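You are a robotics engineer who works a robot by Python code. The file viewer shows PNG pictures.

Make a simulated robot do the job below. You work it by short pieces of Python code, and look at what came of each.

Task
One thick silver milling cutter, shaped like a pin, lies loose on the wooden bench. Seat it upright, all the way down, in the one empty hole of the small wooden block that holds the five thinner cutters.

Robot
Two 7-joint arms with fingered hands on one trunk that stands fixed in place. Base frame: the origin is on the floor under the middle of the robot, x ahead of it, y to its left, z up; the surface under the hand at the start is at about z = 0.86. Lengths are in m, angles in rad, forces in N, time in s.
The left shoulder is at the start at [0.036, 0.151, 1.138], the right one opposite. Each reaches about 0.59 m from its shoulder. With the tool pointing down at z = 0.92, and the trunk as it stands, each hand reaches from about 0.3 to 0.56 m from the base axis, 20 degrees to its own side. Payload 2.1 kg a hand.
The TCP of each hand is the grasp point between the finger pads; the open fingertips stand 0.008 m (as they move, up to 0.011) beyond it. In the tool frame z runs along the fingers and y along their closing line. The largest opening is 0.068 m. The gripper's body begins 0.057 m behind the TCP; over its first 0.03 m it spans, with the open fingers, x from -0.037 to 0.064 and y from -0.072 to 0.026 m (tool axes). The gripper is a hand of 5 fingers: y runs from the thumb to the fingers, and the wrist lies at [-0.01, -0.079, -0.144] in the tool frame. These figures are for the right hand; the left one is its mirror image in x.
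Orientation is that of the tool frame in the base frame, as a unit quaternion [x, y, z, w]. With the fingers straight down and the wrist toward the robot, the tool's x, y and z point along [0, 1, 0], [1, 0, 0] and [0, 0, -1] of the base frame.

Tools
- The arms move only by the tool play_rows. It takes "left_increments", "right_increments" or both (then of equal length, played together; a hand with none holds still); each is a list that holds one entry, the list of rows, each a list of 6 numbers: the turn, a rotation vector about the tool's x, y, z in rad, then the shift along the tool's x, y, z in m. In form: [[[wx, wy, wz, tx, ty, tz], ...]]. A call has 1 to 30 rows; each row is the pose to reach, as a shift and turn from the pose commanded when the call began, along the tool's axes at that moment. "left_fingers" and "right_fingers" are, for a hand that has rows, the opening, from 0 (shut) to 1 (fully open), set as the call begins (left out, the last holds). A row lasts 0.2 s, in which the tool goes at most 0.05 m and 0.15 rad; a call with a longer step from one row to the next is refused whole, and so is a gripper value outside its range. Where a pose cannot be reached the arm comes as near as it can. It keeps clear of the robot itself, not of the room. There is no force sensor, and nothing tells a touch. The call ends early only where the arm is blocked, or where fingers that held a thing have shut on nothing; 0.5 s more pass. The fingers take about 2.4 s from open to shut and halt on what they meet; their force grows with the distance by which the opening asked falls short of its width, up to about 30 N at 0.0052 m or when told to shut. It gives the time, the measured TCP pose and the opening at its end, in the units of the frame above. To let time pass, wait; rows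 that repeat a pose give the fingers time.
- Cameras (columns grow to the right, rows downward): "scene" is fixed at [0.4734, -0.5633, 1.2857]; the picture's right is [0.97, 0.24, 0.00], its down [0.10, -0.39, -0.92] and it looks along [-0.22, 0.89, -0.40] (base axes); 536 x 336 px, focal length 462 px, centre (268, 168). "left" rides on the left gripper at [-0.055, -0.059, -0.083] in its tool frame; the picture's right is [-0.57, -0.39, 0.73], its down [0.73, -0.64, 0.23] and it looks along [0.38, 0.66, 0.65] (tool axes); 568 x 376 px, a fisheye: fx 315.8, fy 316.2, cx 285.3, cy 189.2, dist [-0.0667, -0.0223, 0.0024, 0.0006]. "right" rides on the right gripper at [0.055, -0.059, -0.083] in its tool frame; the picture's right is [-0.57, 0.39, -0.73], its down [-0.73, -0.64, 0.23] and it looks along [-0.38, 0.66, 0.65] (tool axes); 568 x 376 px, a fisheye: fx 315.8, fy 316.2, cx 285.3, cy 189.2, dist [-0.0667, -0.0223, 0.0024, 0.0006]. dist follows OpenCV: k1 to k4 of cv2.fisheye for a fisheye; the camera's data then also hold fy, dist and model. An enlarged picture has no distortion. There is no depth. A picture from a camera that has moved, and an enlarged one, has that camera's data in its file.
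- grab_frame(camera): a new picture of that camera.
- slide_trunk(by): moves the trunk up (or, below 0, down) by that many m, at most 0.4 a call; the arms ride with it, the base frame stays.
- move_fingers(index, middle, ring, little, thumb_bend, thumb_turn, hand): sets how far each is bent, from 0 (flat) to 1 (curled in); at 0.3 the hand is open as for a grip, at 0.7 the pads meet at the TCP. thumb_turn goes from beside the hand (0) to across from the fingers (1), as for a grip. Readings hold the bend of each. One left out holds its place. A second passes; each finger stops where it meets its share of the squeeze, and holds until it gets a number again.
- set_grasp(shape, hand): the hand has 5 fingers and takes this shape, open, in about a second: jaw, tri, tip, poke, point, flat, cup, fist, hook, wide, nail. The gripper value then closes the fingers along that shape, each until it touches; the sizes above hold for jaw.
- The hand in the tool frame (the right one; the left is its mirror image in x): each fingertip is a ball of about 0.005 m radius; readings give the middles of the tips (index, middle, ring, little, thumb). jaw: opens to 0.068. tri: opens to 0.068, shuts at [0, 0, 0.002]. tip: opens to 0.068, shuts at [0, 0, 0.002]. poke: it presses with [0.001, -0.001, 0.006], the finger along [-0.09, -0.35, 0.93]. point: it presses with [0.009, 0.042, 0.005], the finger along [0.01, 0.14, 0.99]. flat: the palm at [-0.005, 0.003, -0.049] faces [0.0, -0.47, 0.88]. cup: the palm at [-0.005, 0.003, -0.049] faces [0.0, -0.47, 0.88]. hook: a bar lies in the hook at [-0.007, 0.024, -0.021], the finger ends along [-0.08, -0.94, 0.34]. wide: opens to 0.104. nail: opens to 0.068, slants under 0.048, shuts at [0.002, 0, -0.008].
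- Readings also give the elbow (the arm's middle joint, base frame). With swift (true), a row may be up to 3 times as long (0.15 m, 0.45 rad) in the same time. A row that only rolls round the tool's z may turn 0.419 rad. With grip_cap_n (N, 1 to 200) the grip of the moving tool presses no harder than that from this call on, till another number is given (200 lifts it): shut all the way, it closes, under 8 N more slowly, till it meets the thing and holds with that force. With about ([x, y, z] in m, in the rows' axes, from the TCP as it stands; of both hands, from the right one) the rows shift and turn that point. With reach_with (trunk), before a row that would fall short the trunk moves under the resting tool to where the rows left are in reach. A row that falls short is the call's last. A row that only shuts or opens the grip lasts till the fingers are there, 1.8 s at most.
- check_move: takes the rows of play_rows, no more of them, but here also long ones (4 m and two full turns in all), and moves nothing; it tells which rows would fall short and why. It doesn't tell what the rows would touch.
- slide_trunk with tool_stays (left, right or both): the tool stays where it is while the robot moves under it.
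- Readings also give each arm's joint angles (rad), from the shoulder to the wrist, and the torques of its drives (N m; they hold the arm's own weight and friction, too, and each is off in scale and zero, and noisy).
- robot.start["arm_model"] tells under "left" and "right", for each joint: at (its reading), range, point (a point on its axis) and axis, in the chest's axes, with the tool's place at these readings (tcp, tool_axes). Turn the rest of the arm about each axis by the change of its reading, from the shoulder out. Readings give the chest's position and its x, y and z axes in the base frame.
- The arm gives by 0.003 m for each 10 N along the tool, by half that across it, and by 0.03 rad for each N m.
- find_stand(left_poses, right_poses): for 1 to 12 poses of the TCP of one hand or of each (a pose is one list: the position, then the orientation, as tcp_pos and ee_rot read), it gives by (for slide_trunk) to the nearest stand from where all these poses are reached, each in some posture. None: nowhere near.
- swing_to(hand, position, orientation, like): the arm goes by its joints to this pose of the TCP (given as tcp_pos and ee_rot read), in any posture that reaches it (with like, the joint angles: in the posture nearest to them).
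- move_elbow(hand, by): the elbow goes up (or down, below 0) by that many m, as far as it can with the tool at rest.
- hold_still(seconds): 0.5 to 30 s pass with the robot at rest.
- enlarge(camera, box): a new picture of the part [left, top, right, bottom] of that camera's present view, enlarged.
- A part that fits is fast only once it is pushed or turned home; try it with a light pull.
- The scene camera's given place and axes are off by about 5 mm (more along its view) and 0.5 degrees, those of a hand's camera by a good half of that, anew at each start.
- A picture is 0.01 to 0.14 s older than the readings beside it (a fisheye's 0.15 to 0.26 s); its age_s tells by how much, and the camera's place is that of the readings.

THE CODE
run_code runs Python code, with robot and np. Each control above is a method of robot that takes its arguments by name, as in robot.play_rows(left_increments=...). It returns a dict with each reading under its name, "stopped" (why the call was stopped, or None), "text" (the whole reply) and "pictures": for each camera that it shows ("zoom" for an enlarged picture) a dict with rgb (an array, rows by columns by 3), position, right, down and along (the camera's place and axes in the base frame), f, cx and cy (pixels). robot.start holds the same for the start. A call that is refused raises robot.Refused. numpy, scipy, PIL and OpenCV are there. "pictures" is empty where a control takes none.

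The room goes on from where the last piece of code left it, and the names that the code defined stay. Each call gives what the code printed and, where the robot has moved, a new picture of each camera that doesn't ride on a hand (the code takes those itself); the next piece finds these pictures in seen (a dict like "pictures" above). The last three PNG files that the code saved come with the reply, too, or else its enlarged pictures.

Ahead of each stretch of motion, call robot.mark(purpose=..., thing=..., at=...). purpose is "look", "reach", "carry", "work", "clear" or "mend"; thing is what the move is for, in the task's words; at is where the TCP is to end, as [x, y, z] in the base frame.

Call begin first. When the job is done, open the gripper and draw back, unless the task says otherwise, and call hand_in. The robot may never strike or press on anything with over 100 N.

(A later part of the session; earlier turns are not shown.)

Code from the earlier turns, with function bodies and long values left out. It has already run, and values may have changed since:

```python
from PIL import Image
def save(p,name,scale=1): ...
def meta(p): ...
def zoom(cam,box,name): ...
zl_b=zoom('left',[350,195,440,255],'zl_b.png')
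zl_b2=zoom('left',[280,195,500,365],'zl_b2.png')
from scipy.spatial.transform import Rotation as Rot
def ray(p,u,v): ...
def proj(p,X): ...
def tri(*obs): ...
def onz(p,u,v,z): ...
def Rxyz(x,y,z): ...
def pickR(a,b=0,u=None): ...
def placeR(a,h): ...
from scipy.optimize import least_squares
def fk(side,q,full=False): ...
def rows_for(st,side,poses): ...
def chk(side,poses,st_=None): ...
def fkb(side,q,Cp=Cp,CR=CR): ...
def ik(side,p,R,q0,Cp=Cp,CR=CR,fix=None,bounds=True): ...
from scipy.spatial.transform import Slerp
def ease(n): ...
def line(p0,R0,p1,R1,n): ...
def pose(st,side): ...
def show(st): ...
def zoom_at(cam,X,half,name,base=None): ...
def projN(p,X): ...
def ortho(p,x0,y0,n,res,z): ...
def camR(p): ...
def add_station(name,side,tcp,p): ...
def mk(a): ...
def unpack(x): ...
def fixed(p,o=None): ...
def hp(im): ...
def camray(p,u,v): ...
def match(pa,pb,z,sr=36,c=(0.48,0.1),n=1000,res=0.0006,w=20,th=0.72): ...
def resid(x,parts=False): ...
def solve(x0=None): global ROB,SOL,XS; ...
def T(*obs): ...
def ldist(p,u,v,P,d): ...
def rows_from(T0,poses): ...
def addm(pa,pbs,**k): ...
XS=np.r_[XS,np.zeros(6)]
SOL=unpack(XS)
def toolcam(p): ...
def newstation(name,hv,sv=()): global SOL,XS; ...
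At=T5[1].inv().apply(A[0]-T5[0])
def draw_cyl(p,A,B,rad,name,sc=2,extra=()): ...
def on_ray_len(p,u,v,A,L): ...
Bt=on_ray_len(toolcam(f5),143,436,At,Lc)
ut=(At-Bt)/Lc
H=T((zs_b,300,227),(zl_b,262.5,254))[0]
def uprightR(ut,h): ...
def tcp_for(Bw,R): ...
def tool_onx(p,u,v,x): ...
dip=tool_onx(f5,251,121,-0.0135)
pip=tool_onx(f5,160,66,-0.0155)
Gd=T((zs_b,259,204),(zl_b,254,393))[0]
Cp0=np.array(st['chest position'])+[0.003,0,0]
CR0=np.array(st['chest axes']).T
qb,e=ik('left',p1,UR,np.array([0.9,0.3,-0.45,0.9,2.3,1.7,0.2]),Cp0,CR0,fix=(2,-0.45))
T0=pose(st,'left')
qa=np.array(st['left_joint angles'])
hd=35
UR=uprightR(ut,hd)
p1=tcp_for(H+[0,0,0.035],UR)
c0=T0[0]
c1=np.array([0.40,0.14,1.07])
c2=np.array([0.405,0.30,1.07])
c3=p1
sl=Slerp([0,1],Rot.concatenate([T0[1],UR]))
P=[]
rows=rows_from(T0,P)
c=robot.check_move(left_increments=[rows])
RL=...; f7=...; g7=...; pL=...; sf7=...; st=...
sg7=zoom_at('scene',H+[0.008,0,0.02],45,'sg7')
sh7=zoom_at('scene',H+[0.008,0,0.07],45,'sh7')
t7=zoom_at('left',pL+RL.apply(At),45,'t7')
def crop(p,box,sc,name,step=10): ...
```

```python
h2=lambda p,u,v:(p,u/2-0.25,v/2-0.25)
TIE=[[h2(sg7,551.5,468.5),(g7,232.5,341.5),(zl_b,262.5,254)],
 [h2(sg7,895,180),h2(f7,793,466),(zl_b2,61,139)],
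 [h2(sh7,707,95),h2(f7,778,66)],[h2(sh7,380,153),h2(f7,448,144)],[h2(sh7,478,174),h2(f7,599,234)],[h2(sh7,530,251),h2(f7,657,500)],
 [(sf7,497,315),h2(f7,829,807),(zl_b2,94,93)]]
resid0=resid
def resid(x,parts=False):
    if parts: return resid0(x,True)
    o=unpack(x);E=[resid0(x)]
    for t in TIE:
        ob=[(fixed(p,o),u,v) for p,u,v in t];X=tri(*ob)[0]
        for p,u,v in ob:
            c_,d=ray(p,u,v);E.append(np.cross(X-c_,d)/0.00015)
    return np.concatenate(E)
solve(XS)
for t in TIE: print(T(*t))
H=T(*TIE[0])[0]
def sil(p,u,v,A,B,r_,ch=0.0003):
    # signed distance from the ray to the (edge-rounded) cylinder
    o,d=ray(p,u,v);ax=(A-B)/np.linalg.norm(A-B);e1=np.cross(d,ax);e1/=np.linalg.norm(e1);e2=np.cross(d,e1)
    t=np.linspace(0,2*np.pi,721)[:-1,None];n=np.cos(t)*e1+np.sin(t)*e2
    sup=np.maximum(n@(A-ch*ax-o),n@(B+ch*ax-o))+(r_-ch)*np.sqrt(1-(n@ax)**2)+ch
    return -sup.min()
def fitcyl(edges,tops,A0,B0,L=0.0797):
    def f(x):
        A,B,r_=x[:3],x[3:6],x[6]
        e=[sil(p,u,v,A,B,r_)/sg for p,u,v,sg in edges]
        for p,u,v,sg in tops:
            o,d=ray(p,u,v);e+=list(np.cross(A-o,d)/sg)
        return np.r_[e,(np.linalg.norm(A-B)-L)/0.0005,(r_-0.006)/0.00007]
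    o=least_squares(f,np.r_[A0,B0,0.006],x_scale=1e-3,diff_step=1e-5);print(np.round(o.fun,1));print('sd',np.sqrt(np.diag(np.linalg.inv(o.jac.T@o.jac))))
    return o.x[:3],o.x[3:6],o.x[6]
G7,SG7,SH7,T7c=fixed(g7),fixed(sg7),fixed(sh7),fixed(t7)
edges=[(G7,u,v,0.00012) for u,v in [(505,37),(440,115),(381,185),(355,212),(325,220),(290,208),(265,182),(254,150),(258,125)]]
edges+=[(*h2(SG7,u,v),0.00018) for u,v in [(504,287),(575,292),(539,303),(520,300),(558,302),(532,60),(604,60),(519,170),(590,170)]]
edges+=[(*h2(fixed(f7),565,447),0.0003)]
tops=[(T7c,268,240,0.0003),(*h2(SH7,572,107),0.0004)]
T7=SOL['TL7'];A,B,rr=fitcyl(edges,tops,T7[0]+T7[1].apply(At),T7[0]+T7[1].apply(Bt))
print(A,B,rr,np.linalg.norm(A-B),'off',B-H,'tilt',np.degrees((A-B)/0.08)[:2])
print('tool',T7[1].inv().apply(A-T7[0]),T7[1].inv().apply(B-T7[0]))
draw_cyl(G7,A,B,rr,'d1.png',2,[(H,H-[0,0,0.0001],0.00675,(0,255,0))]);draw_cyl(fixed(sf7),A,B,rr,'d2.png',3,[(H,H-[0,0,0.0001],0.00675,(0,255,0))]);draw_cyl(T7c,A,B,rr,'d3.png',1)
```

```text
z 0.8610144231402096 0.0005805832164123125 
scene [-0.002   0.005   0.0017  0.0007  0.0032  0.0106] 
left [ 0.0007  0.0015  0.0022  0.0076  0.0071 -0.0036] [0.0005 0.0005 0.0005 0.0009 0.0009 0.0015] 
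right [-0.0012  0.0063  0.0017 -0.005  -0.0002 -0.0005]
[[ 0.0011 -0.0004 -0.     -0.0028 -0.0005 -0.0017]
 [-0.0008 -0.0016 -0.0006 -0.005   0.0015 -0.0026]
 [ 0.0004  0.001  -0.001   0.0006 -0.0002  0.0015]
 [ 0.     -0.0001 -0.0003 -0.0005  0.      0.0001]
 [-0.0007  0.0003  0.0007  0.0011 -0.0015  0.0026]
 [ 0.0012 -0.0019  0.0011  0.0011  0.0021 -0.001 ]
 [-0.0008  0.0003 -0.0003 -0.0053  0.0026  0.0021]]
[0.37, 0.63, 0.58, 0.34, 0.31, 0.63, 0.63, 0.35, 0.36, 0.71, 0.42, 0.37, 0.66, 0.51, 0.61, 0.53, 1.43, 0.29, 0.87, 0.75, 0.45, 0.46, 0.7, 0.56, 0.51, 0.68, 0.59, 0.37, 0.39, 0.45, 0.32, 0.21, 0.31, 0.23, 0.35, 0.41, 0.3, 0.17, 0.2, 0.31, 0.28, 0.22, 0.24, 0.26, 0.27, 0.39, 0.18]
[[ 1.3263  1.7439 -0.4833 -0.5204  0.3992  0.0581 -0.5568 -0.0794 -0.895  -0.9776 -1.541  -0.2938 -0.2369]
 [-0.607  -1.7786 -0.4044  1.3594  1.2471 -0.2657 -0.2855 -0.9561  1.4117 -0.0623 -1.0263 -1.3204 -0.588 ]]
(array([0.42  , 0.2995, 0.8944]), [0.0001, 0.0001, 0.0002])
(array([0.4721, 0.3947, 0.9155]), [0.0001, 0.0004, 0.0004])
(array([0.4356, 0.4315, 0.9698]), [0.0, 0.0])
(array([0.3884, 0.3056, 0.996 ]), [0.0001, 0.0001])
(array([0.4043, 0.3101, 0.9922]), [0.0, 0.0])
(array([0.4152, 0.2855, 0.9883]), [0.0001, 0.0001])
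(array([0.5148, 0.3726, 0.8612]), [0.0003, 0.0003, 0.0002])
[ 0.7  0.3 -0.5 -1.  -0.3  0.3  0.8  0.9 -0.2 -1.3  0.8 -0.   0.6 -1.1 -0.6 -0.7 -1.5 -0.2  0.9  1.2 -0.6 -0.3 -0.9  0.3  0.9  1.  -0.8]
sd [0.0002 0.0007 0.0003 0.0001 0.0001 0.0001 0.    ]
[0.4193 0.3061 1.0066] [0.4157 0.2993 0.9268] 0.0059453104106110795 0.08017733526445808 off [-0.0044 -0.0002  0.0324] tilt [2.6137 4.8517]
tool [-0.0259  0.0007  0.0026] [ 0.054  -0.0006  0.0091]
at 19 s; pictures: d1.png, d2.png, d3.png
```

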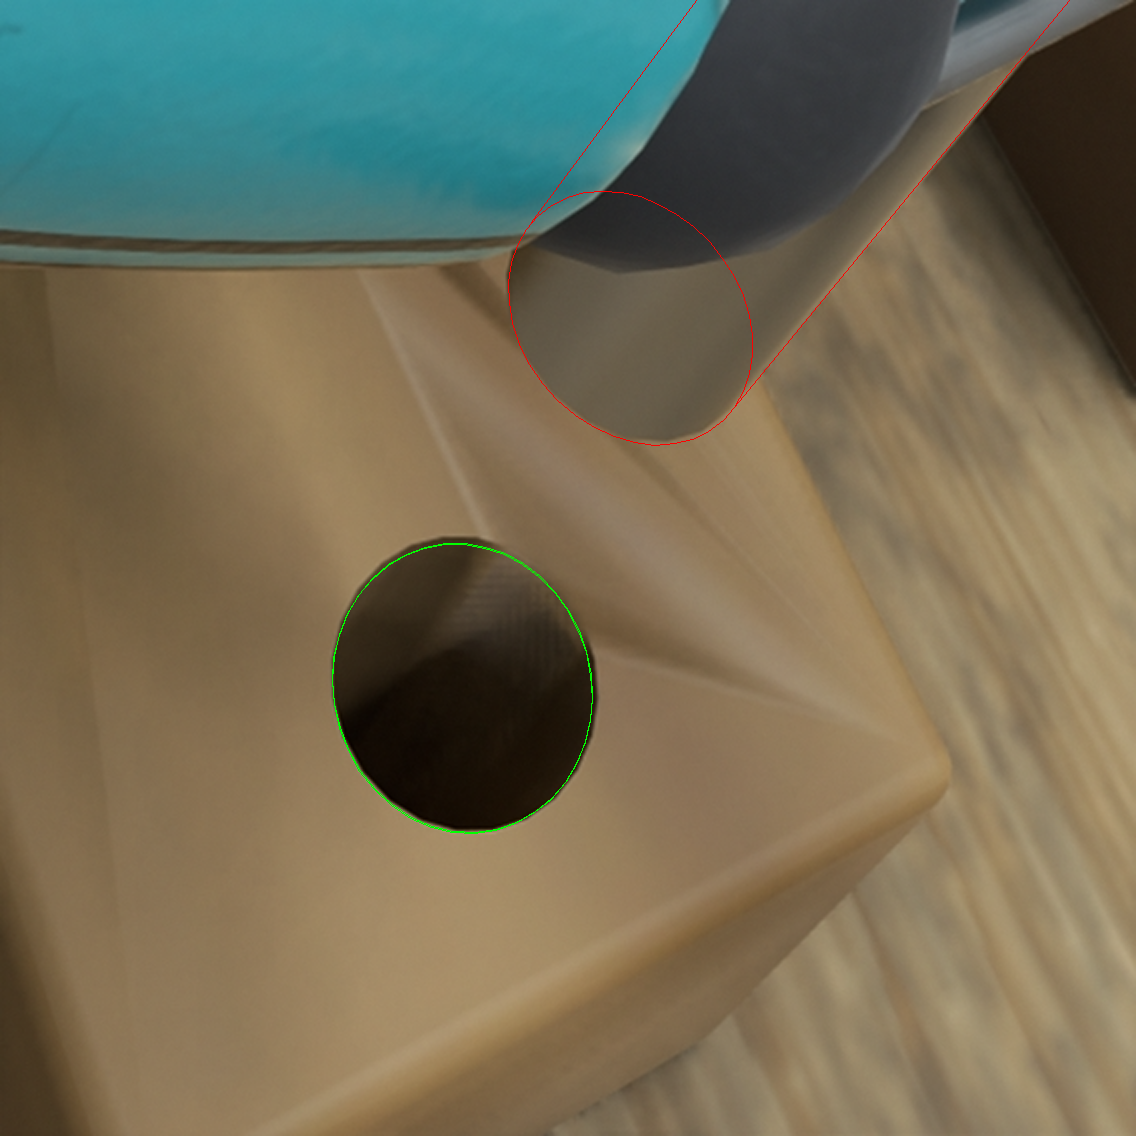

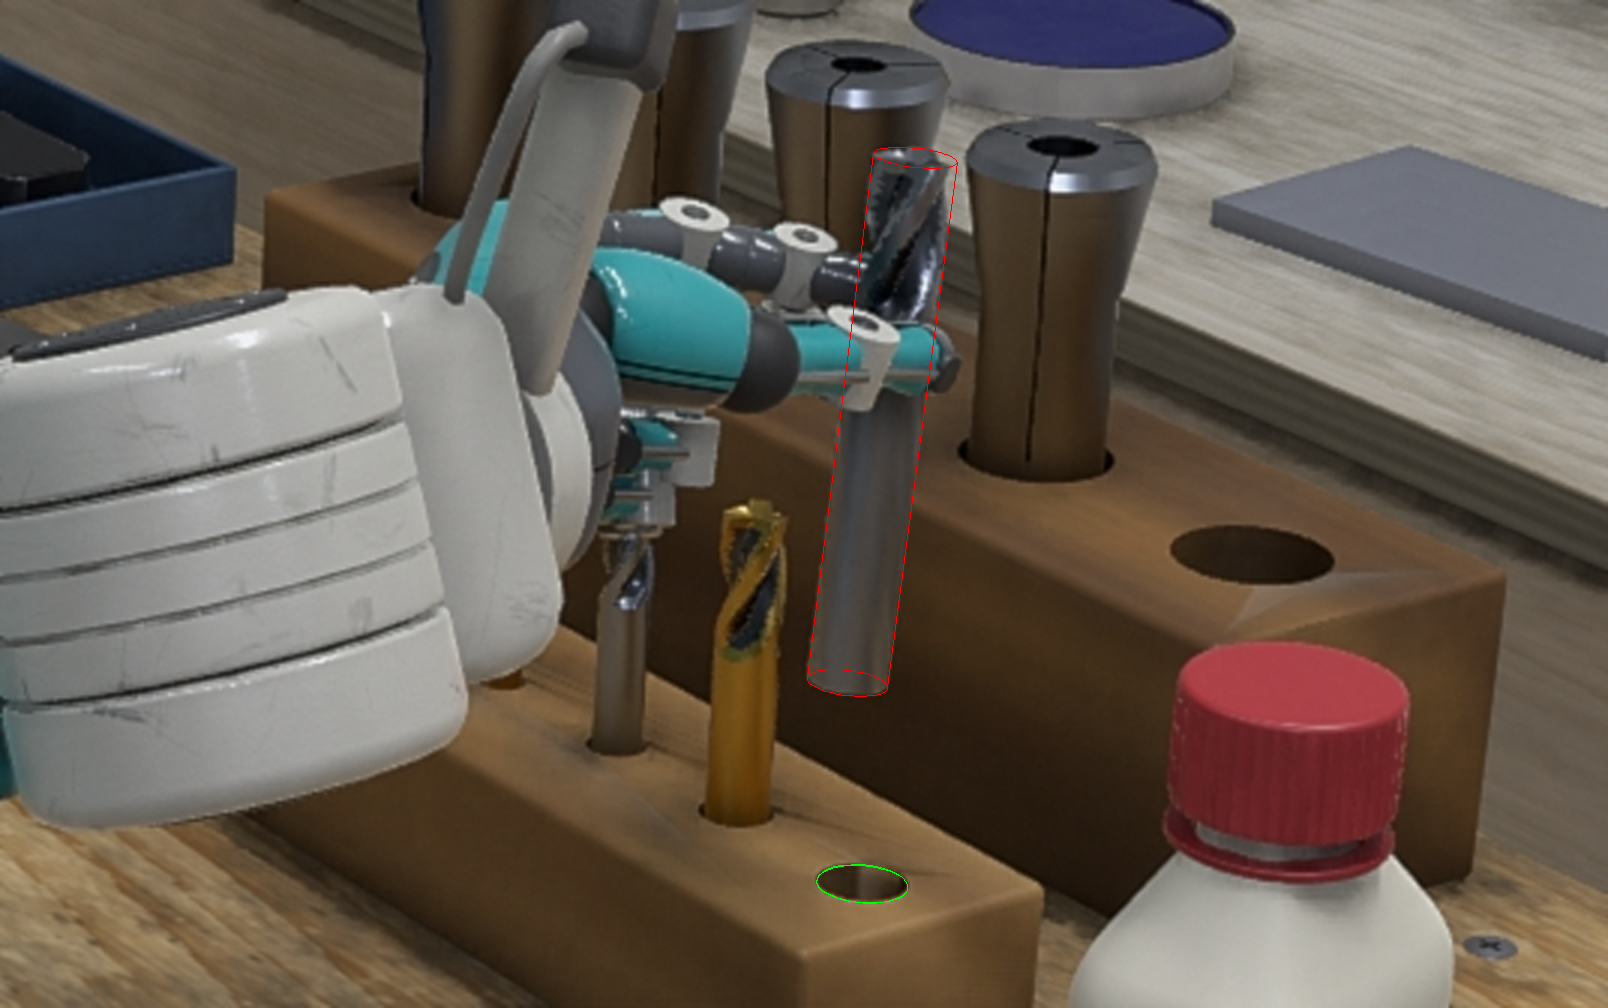

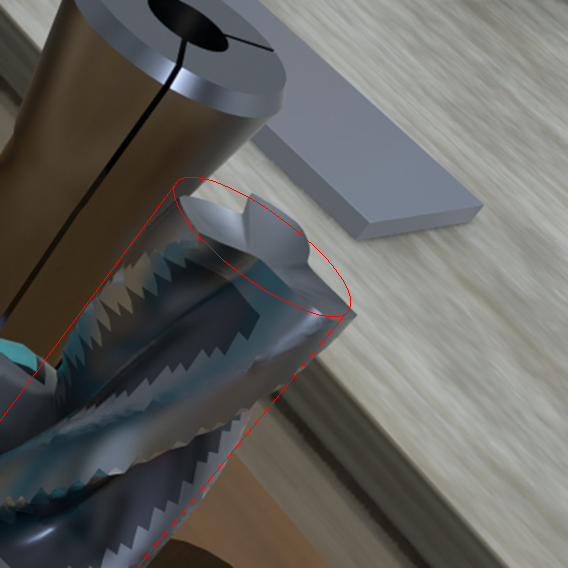

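```python
def fitcyl2(edges,tops,teeth,A0,B0,L=0.0798):
    def f(x):
        A,B,r_=x[:3],x[3:6],x[6];ax=(A-B)/np.linalg.norm(A-B)
        e=[sil(p,u,v,A,B,r_)/sg for p,u,v,sg in edges]
        for p,u,v,sg in tops:
            o,d=ray(p,u,v);e+=list(np.cross(A-o,d)/sg)
        if teeth:
            X=[]
            for p,u,v in teeth:
                o,d=ray(p,u,v);X.append(o+d*((A-o)@ax)/(d@ax)-A)
            e+=[(np.linalg.norm(q)-r_)/0.00015 for q in X]+list(np.mean(X,0)/0.00025)
        return np.r_[e,(np.linalg.norm(A-B)-L)/0.0004,(r_-0.006)/0.00007]
    o=least_squares(f,np.r_[A0,B0,0.006],x_scale=1e-3,diff_step=1e-5);print(np.round(o.fun,1));print('sd',np.sqrt(np.diag(np.linalg.inv(o.jac.T@o.jac))))
    return o.x[:3],o.x[3:6],o.x[6]
A,B,rr=fitcyl2(edges,tops[1:],[(T7c,252,194),(T7c,355,316),(T7c,193,230)],A,B)
print(A,B,rr,np.linalg.norm(A-B),'off',B-H,'tilt',np.degrees((A-B)/0.08)[:2])
At,Bt=T7[1].inv().apply(A-T7[0]),T7[1].inv().apply(B-T7[0]);ut=(At-Bt)/np.linalg.norm(At-Bt);print(At,Bt,np.degrees(np.arcsin(-ut[1:])))
draw_cyl(T7c,A,B,rr,'d3.png',1)
for h in (24,28,32,35):
    R=uprightR(ut,h)
    P=line(*T7,tcp_for(H+[0,0,0.004],R),R,5)+[(tcp_for(H+[0,0,z],R),R) for z in (-0.01,-0.02,-0.025,-0.03)]
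    print(h,robot.check_move(left_increments=[rows_from(T7,P)])['text'].split('\n')[0][:200])
    p=P[-2][0]
    print('  gold',[round(np.linalg.norm((p+R.apply([x,j[1],j[2]])-Gd)[:2])-0.005-0.0065,4) for j in (dip,pip) for x in (0.006,)],p+R.apply([0.01,-0.079,-0.144]),p+R.apply([0.038,0,-0.045]))
    for q3 in (-0.2,0,0.2):
        q,e=ik('left',p,R,np.array([0.7,0,q3,1.0,-1.4,-1.5,2.9]),Cp0,CR0,fix=(2,q3),bounds=False);print('   ',q,fkb('left',q,Cp0,CR0)[2][3])
w7=zoom_at('scene',[0.27,0.19,0.93],110,'w7');save(w7,'w7.png',2)
```

```text
[-0.2 -0.2 -0.6 -0.8  0.1  0.6  1.   1.  -0.4 -1.4  0.6 -0.1  0.5 -1.  -1.4 -0.2 -2.  -0.1  1.  -1.5  0.   0.4  1.2  0.8  1.   0.1  0.2 -0.   2.1 -0.2]
sd [0.0001 0.0004 0.0002 0.0001 0.0001 0.0001 0.    ]
[0.4191 0.3049 1.0073] [0.4157 0.2994 0.9269] 0.0059854481565151975 0.08065511337560691 off [-0.0044 -0.0001  0.0325] tilt [2.4997 3.8978]
[-0.0264 -0.0002  0.0017] [ 0.0539 -0.0005  0.0092] [-0.2455  5.3069]
24 every row is in reach
  gold [np.float64(0.0085), np.float64(0.0144)] [0.3164 0.1672 0.927 ] [0.3719 0.2786 0.8903]
    [ 0.3148  0.234  -0.2     1.4419 -1.1952 -1.2369  2.9853] [0.1154 0.1932 0.9376]
    [ 0.2984  0.0727 -0.      1.4419 -1.3595 -1.07    2.9302] [0.1135 0.1634 0.9323]
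    [ 0.3148 -0.0905  0.2     1.4419 -1.534  -0.8949  2.904 ] [0.1164 0.1328 0.9332]
28 every row is in reach
  gold [np.float64(0.0097), np.float64(0.0164)] [0.3259 0.1603 0.927 ] [0.3735 0.2753 0.8903]
    [ 0.3602  0.1974 -0.2     1.3798 -1.2326 -1.2973  3.0015] [0.1249 0.1854 0.9398]
    [ 0.3448  0.0451 -0.      1.3798 -1.406  -1.1376  2.9578] [0.1231 0.1573 0.9356]
    [ 0.3602 -0.1084  0.2     1.3798 -1.589  -0.9722  2.9438] [0.1256 0.1289 0.9371]
32 left hand would fall short: row 9 (row 9: joint 7 at its end (1 is at the shoulder); short by 0.003 m and 0.0 rad; another posture of the arm reaches the last pose; with reach_with the robot looks for
  gold [np.float64(0.0109), np.float64(0.0183)] [0.3358 0.1541 0.927 ] [0.3753 0.2721 0.8903]
    [ 0.4094  0.1644 -0.2     1.3087 -1.2655 -1.358   3.0232] [0.135  0.1783 0.9431]
    [ 0.395   0.0219 -0.      1.3087 -1.446  -1.2074  2.9889] [0.1333 0.1523 0.9398]
    [ 0.4094 -0.121   0.2     1.3087 -1.6347 -1.0528  2.9836] [0.1353 0.1261 0.9418]
35 left hand would fall short: row 8, 9 (row 8: joint 7 at its end (1 is at the shoulder); short by 0.003 m and 0.0 rad; another posture of the arm reaches the last pose; with reach_with the robot looks 
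  gold [np.float64(0.0118), np.float64(0.0198)] [0.3436 0.1499 0.927 ] [0.3768 0.2698 0.8903]
    [ 0.4491  0.1419 -0.2     1.249  -1.2865 -1.4037  3.0432] [0.1429 0.1734 0.9464]
    [ 0.4356  0.0074 -0.      1.249  -1.4713 -1.2609  3.0147] [0.1413 0.1491 0.9437]
    [ 0.4491 -0.1271  0.2     1.249  -1.6628 -1.1152  3.0141] [0.143  0.1247 0.9459]
w7 1123.8 285.0 148.5
at 19 s; pictures: scene, d3.png, w7.png
```

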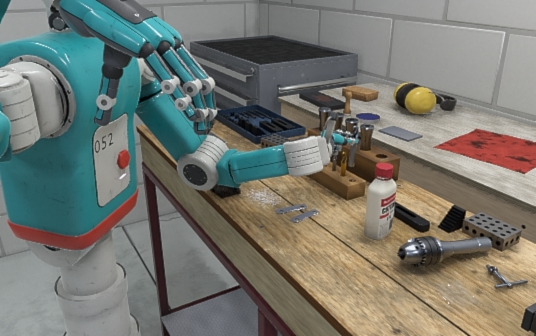

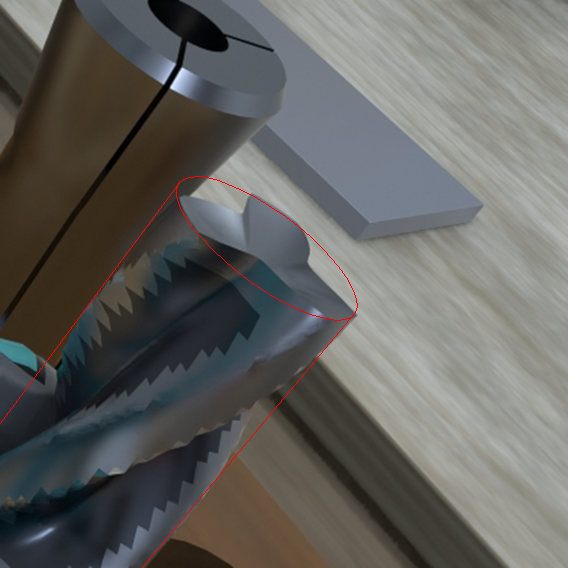

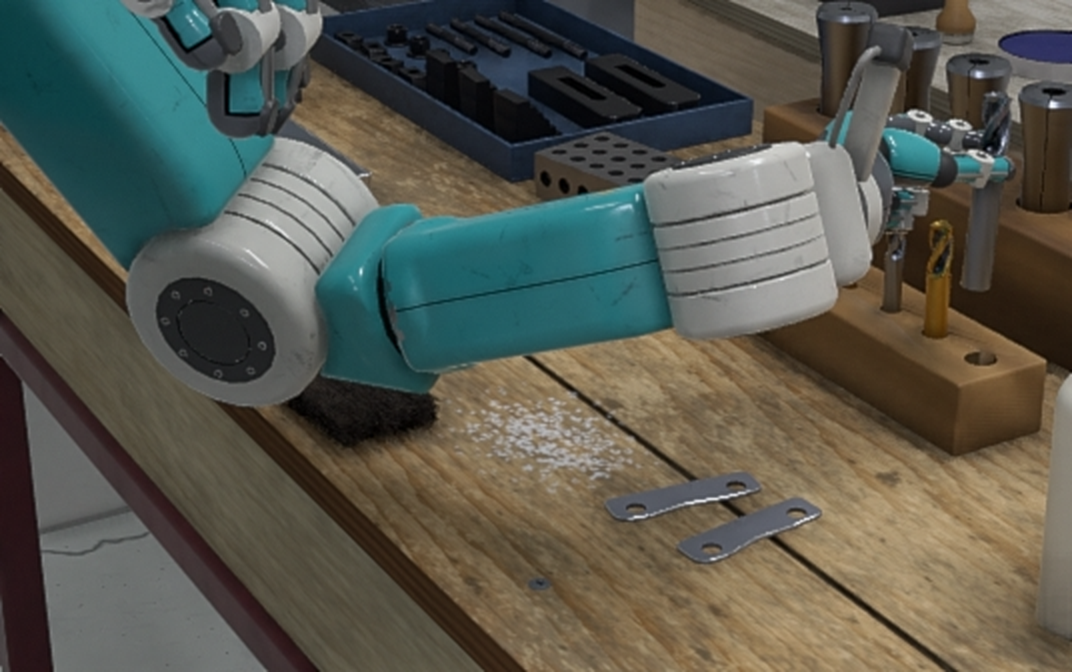

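```python
UR=uprightR(ut,28);p1=tcp_for(H+[0,0,0.004],UR)
rows=rows_from(T7,line(*T7,p1,UR,6))
st=robot.play_rows(left_increments=[rows]);show(st);print(p1)
pL,RL=pose(st,'left')
f8=zoom_at('left',pL+RL.apply([0.012,0,0]),115,'f8');t8=zoom_at('left',pL+RL.apply(At),45,'t8')
g8=zoom_at('left',H+[0,0,0.005],40,'g8');sg8=zoom_at('scene',H+[0.008,0,0.035],45,'sg8')
newstation('L8',[f8,g8,t8],[sg8])
draw_cyl(toolcam(f8),At,Bt,0.006,'d1.png',2);save(g8,'d2.png',2);save(sg8,'d3.png',2)
```

```text
stopped None t 20.3
left_tcp_pos [0.4189, 0.2982, 0.9539]
left_ee_rot [-0.178, 0.717, 0.166, 0.654]
left_width 0.0016
left_bend [0.72, 0.64, 1.0, 1.0, 0.68, 1.0]
left_fingertips [[-0.0049, 0.0021, 0.0005], [0.0053, 0.0082, 0.0039], [0.0154, -0.0033, -0.0434], [0.0237, -0.0034, -0.0461], [0.0103, -0.0055, 0.0002]]
left_joint angles [0.391, 0.246, -0.241, 1.501, -1.152, -1.375, 2.885]
left_joint torques [4.24, 0.94, 0.66, 2.16, -0.36, 0.0, -0.08]
left_elbow [0.1228, 0.1976, 0.9435]
right_tcp_pos [0.3095, -0.2721, 1.1896]
chest position [0.021, -0.0015, 1.1397]
chest axes [[0.9972, 0.0001, -0.0751], [0.0, 1.0, 0.0009], [0.0751, -0.0009, 0.9972]]
trunk travel left (down, up) [-0.379, 0.525]
[0.4163 0.2978 0.9529]
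f8 613.0 287.6 97.7
t8 1842.5 -127.0 241.0
g8 1661.9 540.3 -493.9
sg8 2720.9 -227.2 200.4
at 20 s; pictures: scene, d1.png, d2.png, d3.png
```

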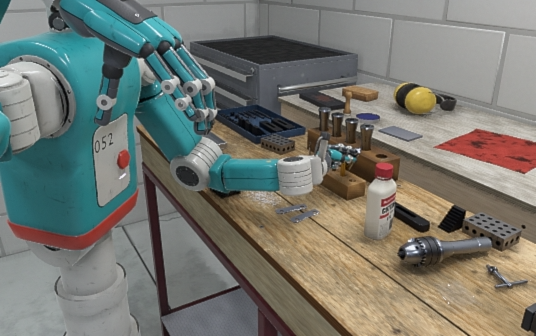

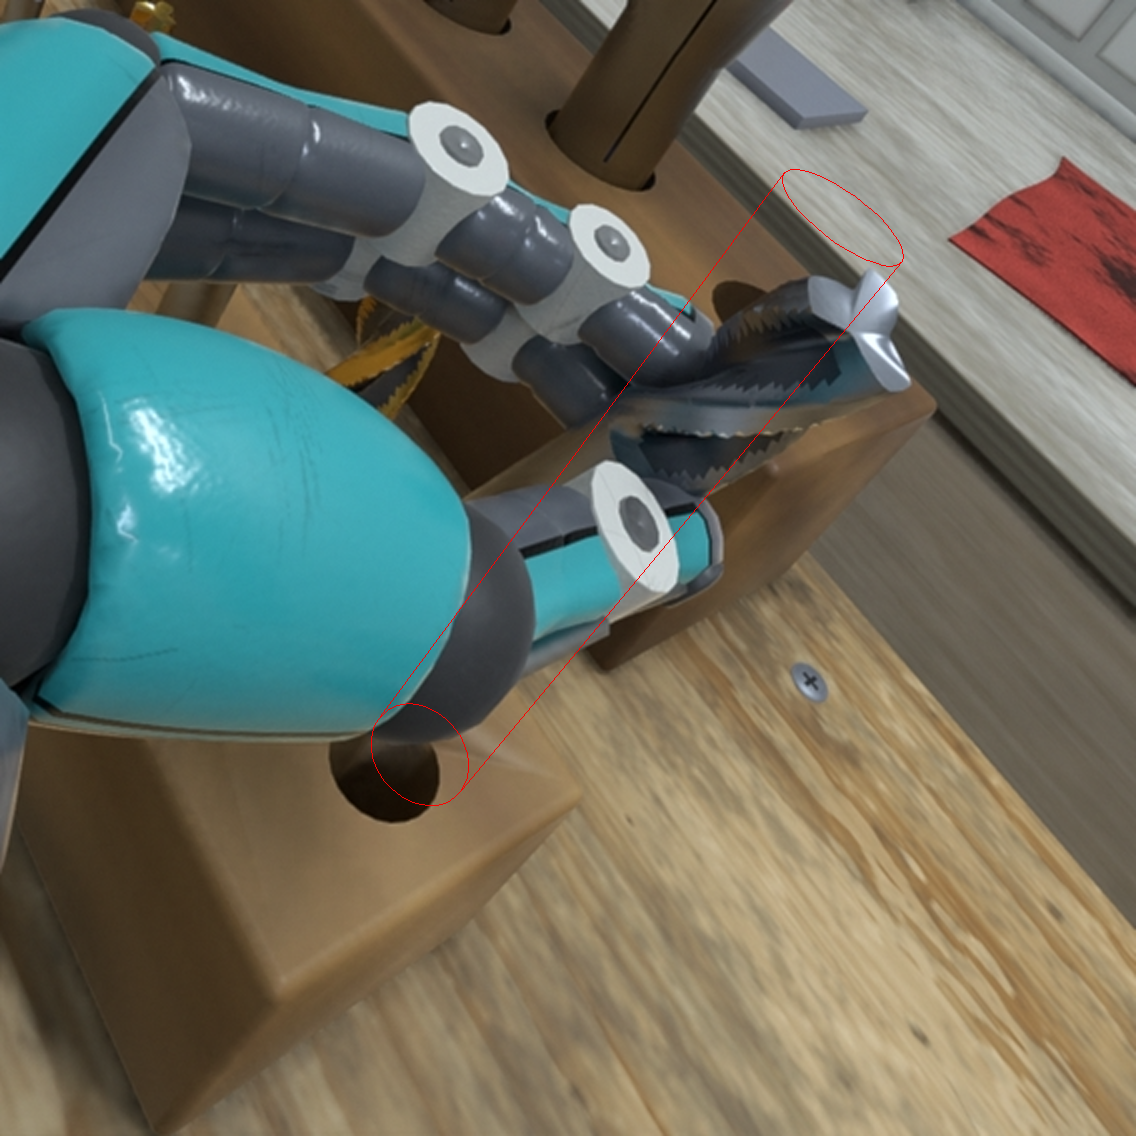

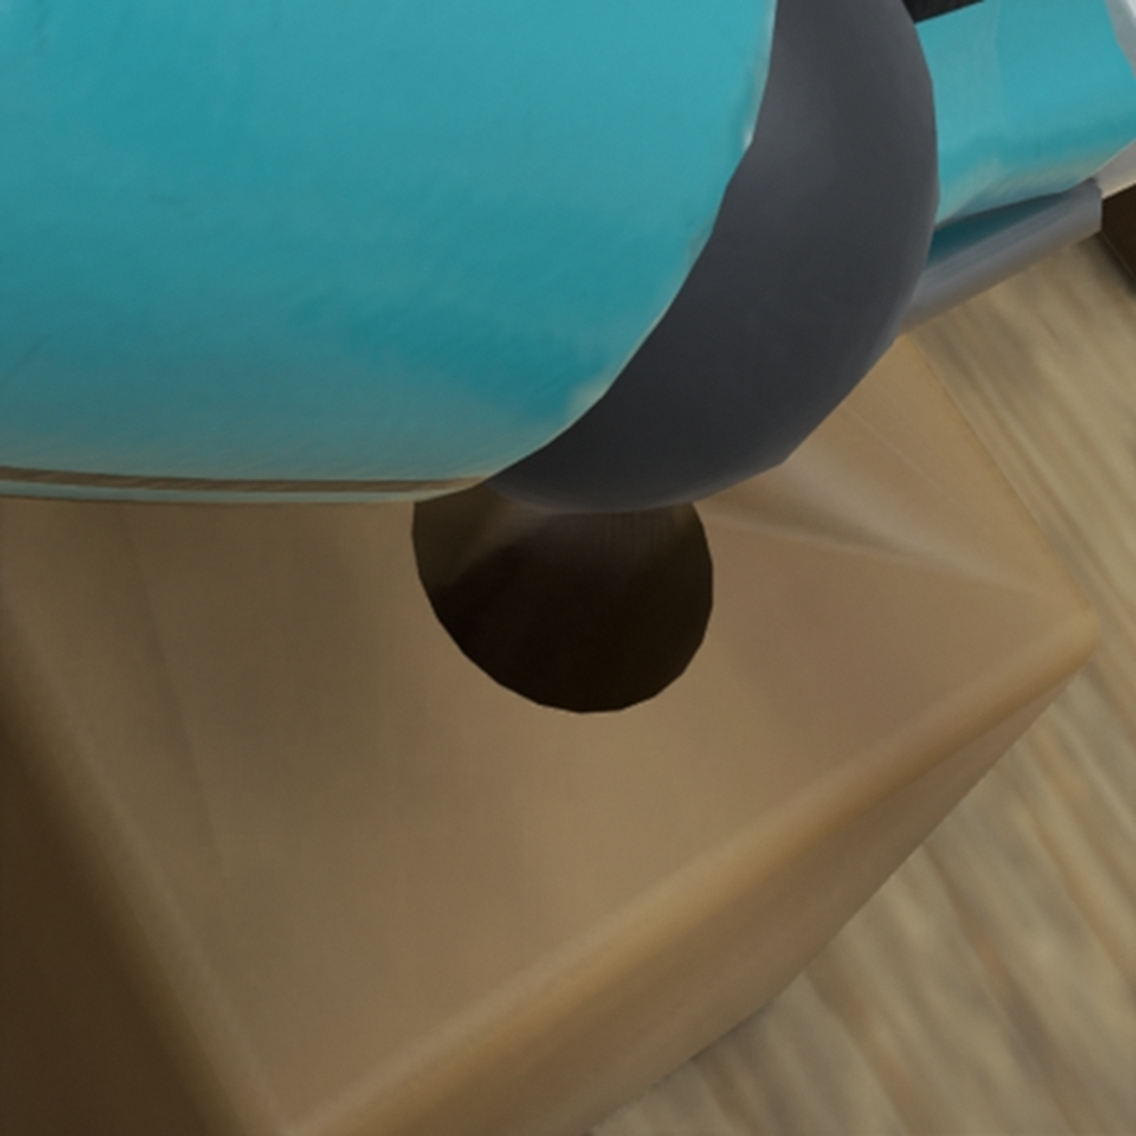

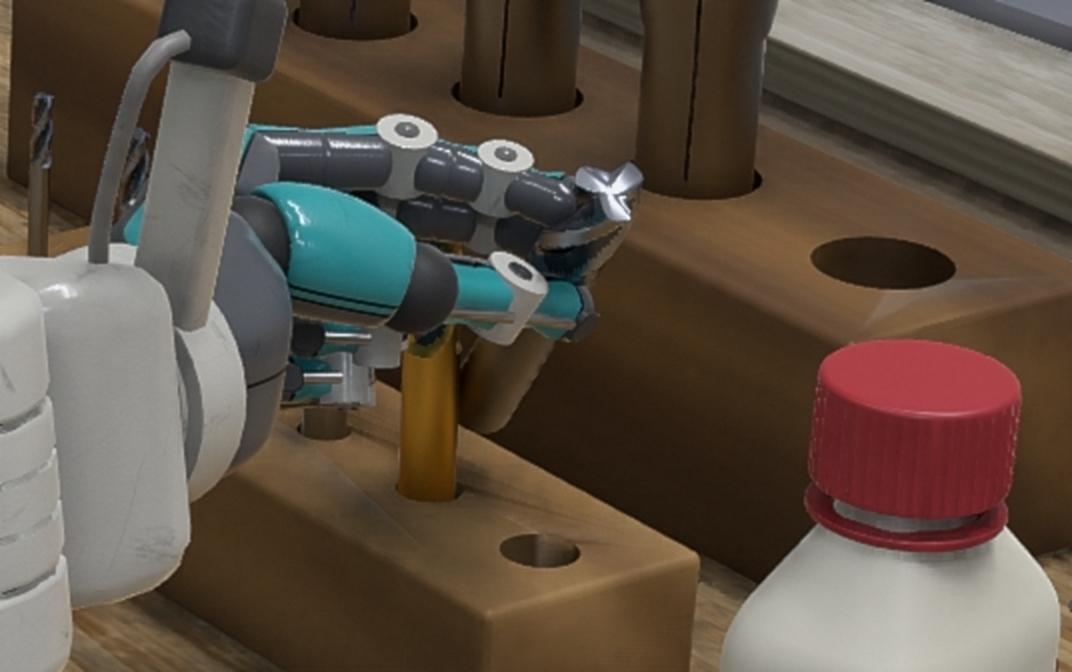

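```python
g=robot.grab_frame(camera='left');print(g['text'][:1200]);save(g['pictures']['left'],'l8.png',2)
t8=zoom_at('left',pL+RL.apply([-0.012,-0.008,0]),60,'t8');t8['st']='L8';save(t8,'t8.png',2)
sg8=zoom_at('scene',H+[0.008,0,0.035],45,'sg8');sg8['st']='S';crop(sg8,(130,40,370,310),4,'sg8.png')
```

```text
taken
t8 1346.8 50.9 32.3
sg8 2720.9 -227.2 200.4
at 20 s; pictures: l8.png, t8.png, sg8.png
```

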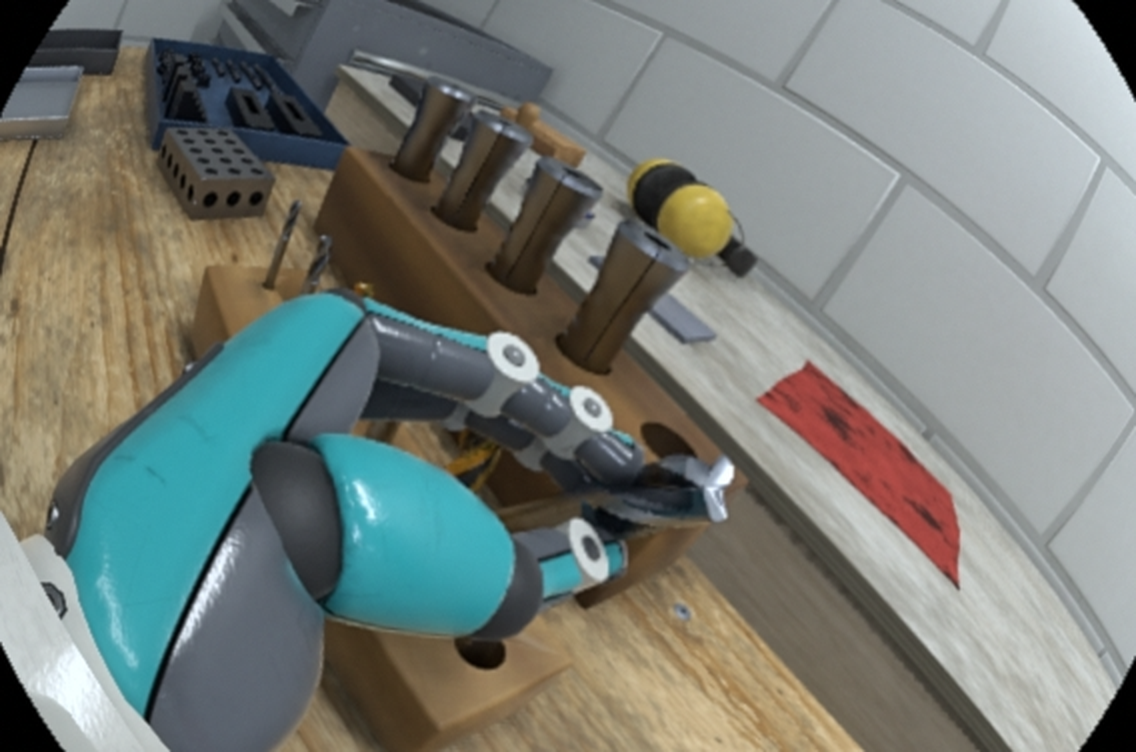

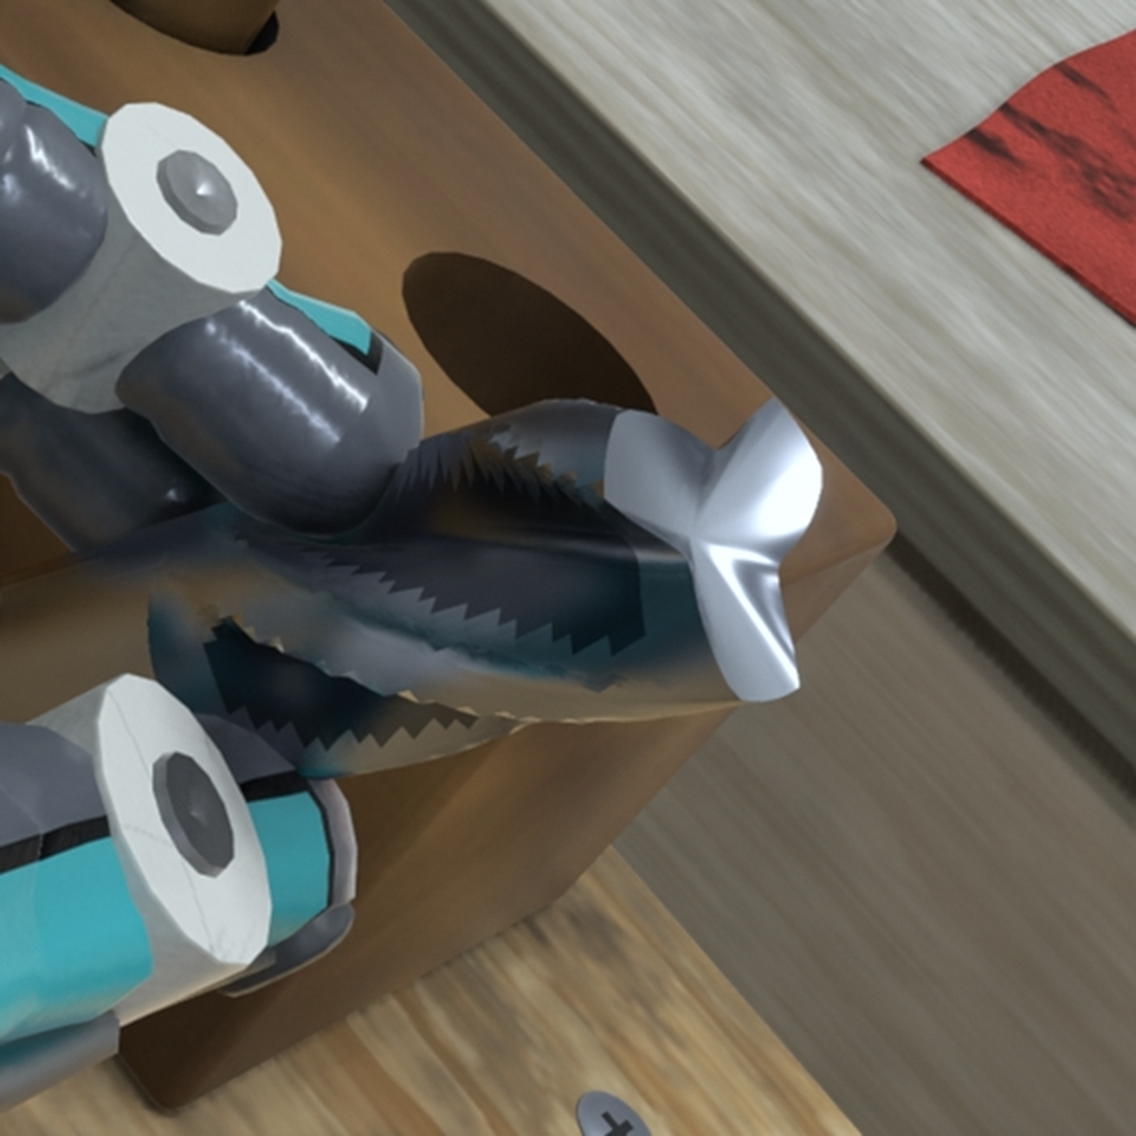

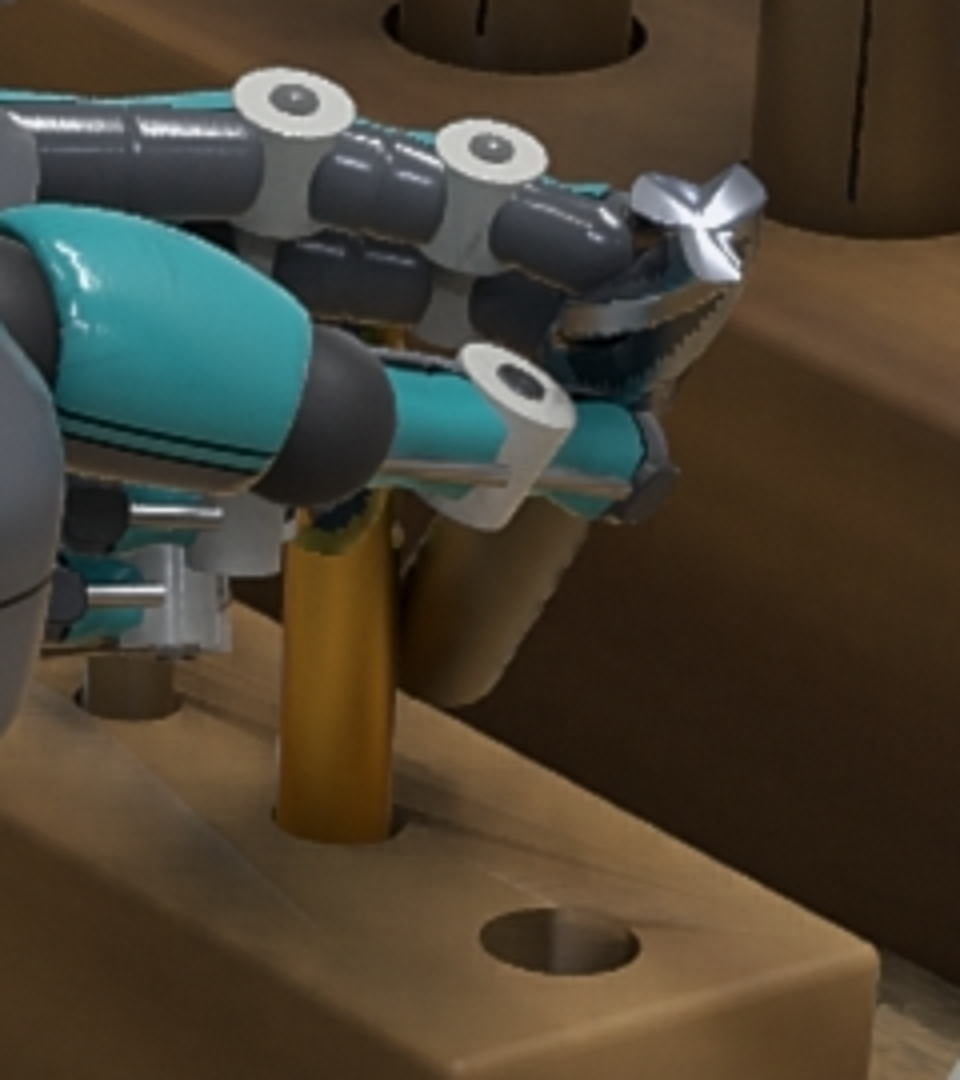

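```python
q4=lambda u,v:(sg8,130+(u+0.5)/4-0.5,40+(v+0.5)/4-0.5)
f8b=zoom_at('left',pL+RL.apply([0.012,0,0]),115,'f8b');f8b['st']='L8'
addm(f8b,[zl_b,zl_b2,f7],sr=20,c=(0.46,0.27),n=700,res=0.0003,w=24)
TIE+=[[q4(294,99),h2(f8,461,146)],[q4(492,149),h2(t8,199,192)],[q4(520,381),h2(t8,194,813)],[(sf7,497,315),h2(f8,810,682),(zl_b2,94,93)]]
TIE.pop(-4)
solve(XS)
T8=SOL['TL8']
for t in TIE[-3:]: o=T(*t);print(o,T8[1].inv().apply(o[0]-T8[0]))
F=lambda o,sg:(fixed(o[0]),o[1],o[2],sg)
edges=[F(q4(u,v),0.0002) for u,v in [(590,520),(545,605),(495,690),(450,708),(410,695),(433,520)]]+[F(h2(t8,u,v),0.00015) for u,v in [(0,585),(110,542),(380,770)]]
teeth=[F(h2(t8,u,v),0)[:3] for u,v in [(776,398),(800,685),(604,498)]]
A,B,rr=fitcyl2(edges,[F(q4(700,222),0.0003)],teeth,T8[0]+T8[1].apply([-0.02,-0.015,0]),T8[0]+T8[1].apply([0.045,0.03,0.01]),L=0.0803)
print(A,B,rr,np.linalg.norm(A-B),'off',B-H,'gold',B-Gd,'tilt',np.degrees(np.arccos((A-B)[2]/0.0803)))
At8,Bt8=T8[1].inv().apply(A-T8[0]),T8[1].inv().apply(B-T8[0]);ut8=(At8-Bt8)/np.linalg.norm(At8-Bt8);print(At8,Bt8,ut8)
for t in np.array(st['left_fingertips'])[[0,1,4]]:
    d=t-Bt8;print(d@ut8,d-ut8*(d@ut8),np.linalg.norm(d-ut8*(d@ut8)))
draw_cyl(fixed(f8b),A,B,rr,'d1.png',2);draw_cyl(fixed(sg8),A,B,rr,'d2.png',2)
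```

```text
f8b 613.0 287.6 97.7
32 65 49 z 0.8613149702838068 0.0005534591360730919 
scene [-0.0019  0.0049  0.0022  0.0006  0.0034  0.0107] 
left [ 0.0008  0.0014  0.0019  0.0079  0.0062 -0.0037] [0.0004 0.0005 0.0005 0.0009 0.0008 0.0013] 
right [-0.0012  0.0063  0.0015 -0.005  -0.0002 -0.0005]
[[ 0.0012 -0.0004  0.0001 -0.0019 -0.0009 -0.0018]
 [-0.0008 -0.0015 -0.0004 -0.0042  0.0019 -0.0027]
 [ 0.0005  0.0011 -0.0008  0.0014  0.0002  0.0014]
 [ 0.0001 -0.     -0.0002 -0.0005  0.      0.0002]
 [-0.0006  0.0004  0.0009  0.0017 -0.0011  0.0025]
 [ 0.0012 -0.0018  0.0013  0.0016  0.0025 -0.0012]
 [-0.0007  0.0004 -0.0001 -0.0054  0.0033  0.0027]
 [-0.0004 -0.0007 -0.0008 -0.0002 -0.0045 -0.0016]]
[0.37, 0.64, 0.57, 0.38, 0.31, 0.63, 0.63, 0.35, 0.36, 0.71, 0.42, 0.35, 0.66, 0.51, 0.62, 0.53, 1.43, 0.29, 0.87, 0.74, 0.46, 0.46, 0.7, 0.53, 0.52, 0.68, 0.59, 0.36, 0.39, 0.45, 0.31, 0.2, 0.29, 0.23, 0.33, 0.41, 0.32, 0.17, 0.19, 0.31, 0.28, 0.22, 0.24, 0.26, 0.29, 0.41, 0.18, 0.27, 0.2, 0.22]
[[ 1.5026  1.922  -0.4145 -0.5353  0.392   0.0608 -0.6341 -0.0597 -0.745  -0.8282 -1.5278 -0.2736 -0.2173]
 [-0.569  -1.7789 -0.5012  1.5161  1.3944 -0.1363 -0.049  -0.7839  1.4276 -0.0763 -0.9128 -1.2131 -0.5037]]
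(array([0.4094, 0.3031, 0.9647]), [0.0001, 0.0001]) [-0.0111  0.0093 -0.0064]
(array([0.4149, 0.2808, 0.9537]), [0.0004, 0.0004]) [ 0.0004 -0.013  -0.0111]
(array([0.5149, 0.3726, 0.8616]), [0.0002, 0.0001, 0.0002]) [0.0809 0.0206 0.1278]
[  1.2  -1.1  -5.3  -5.3  -3.    3.4 -11.1  -5.    1.  -13.2  -3.8  -8.3   7.9  -4.7   5.   -1.9   3.8   3.   -9.8  -6.3]
sd [0.0002 0.0003 0.0002 0.0001 0.0004 0.0002 0.    ]
[0.4253 0.2819 0.9723] [0.4075 0.3217 0.9097] 0.005559918419839863 0.07638671639818002 off [-0.0126  0.0222  0.0152] gold [0.0083 0.001  0.0156] tilt 38.692320632727885
[-0.0191 -0.0169 -0.003 ] [0.0432 0.0264 0.0054] [-0.8157 -0.5679 -0.11  ]
0.05362467778919738 [-0.0044  0.0061  0.001 ] 0.007599554741583618
0.04146629327267408 [-0.0041  0.0053  0.0031] 0.007383119607608028
0.04557520794642378 [ 0.0042 -0.0061 -0.0002] 0.0073914910253652395
at 20 s; pictures: f8b.png, d1.png, d2.png
```

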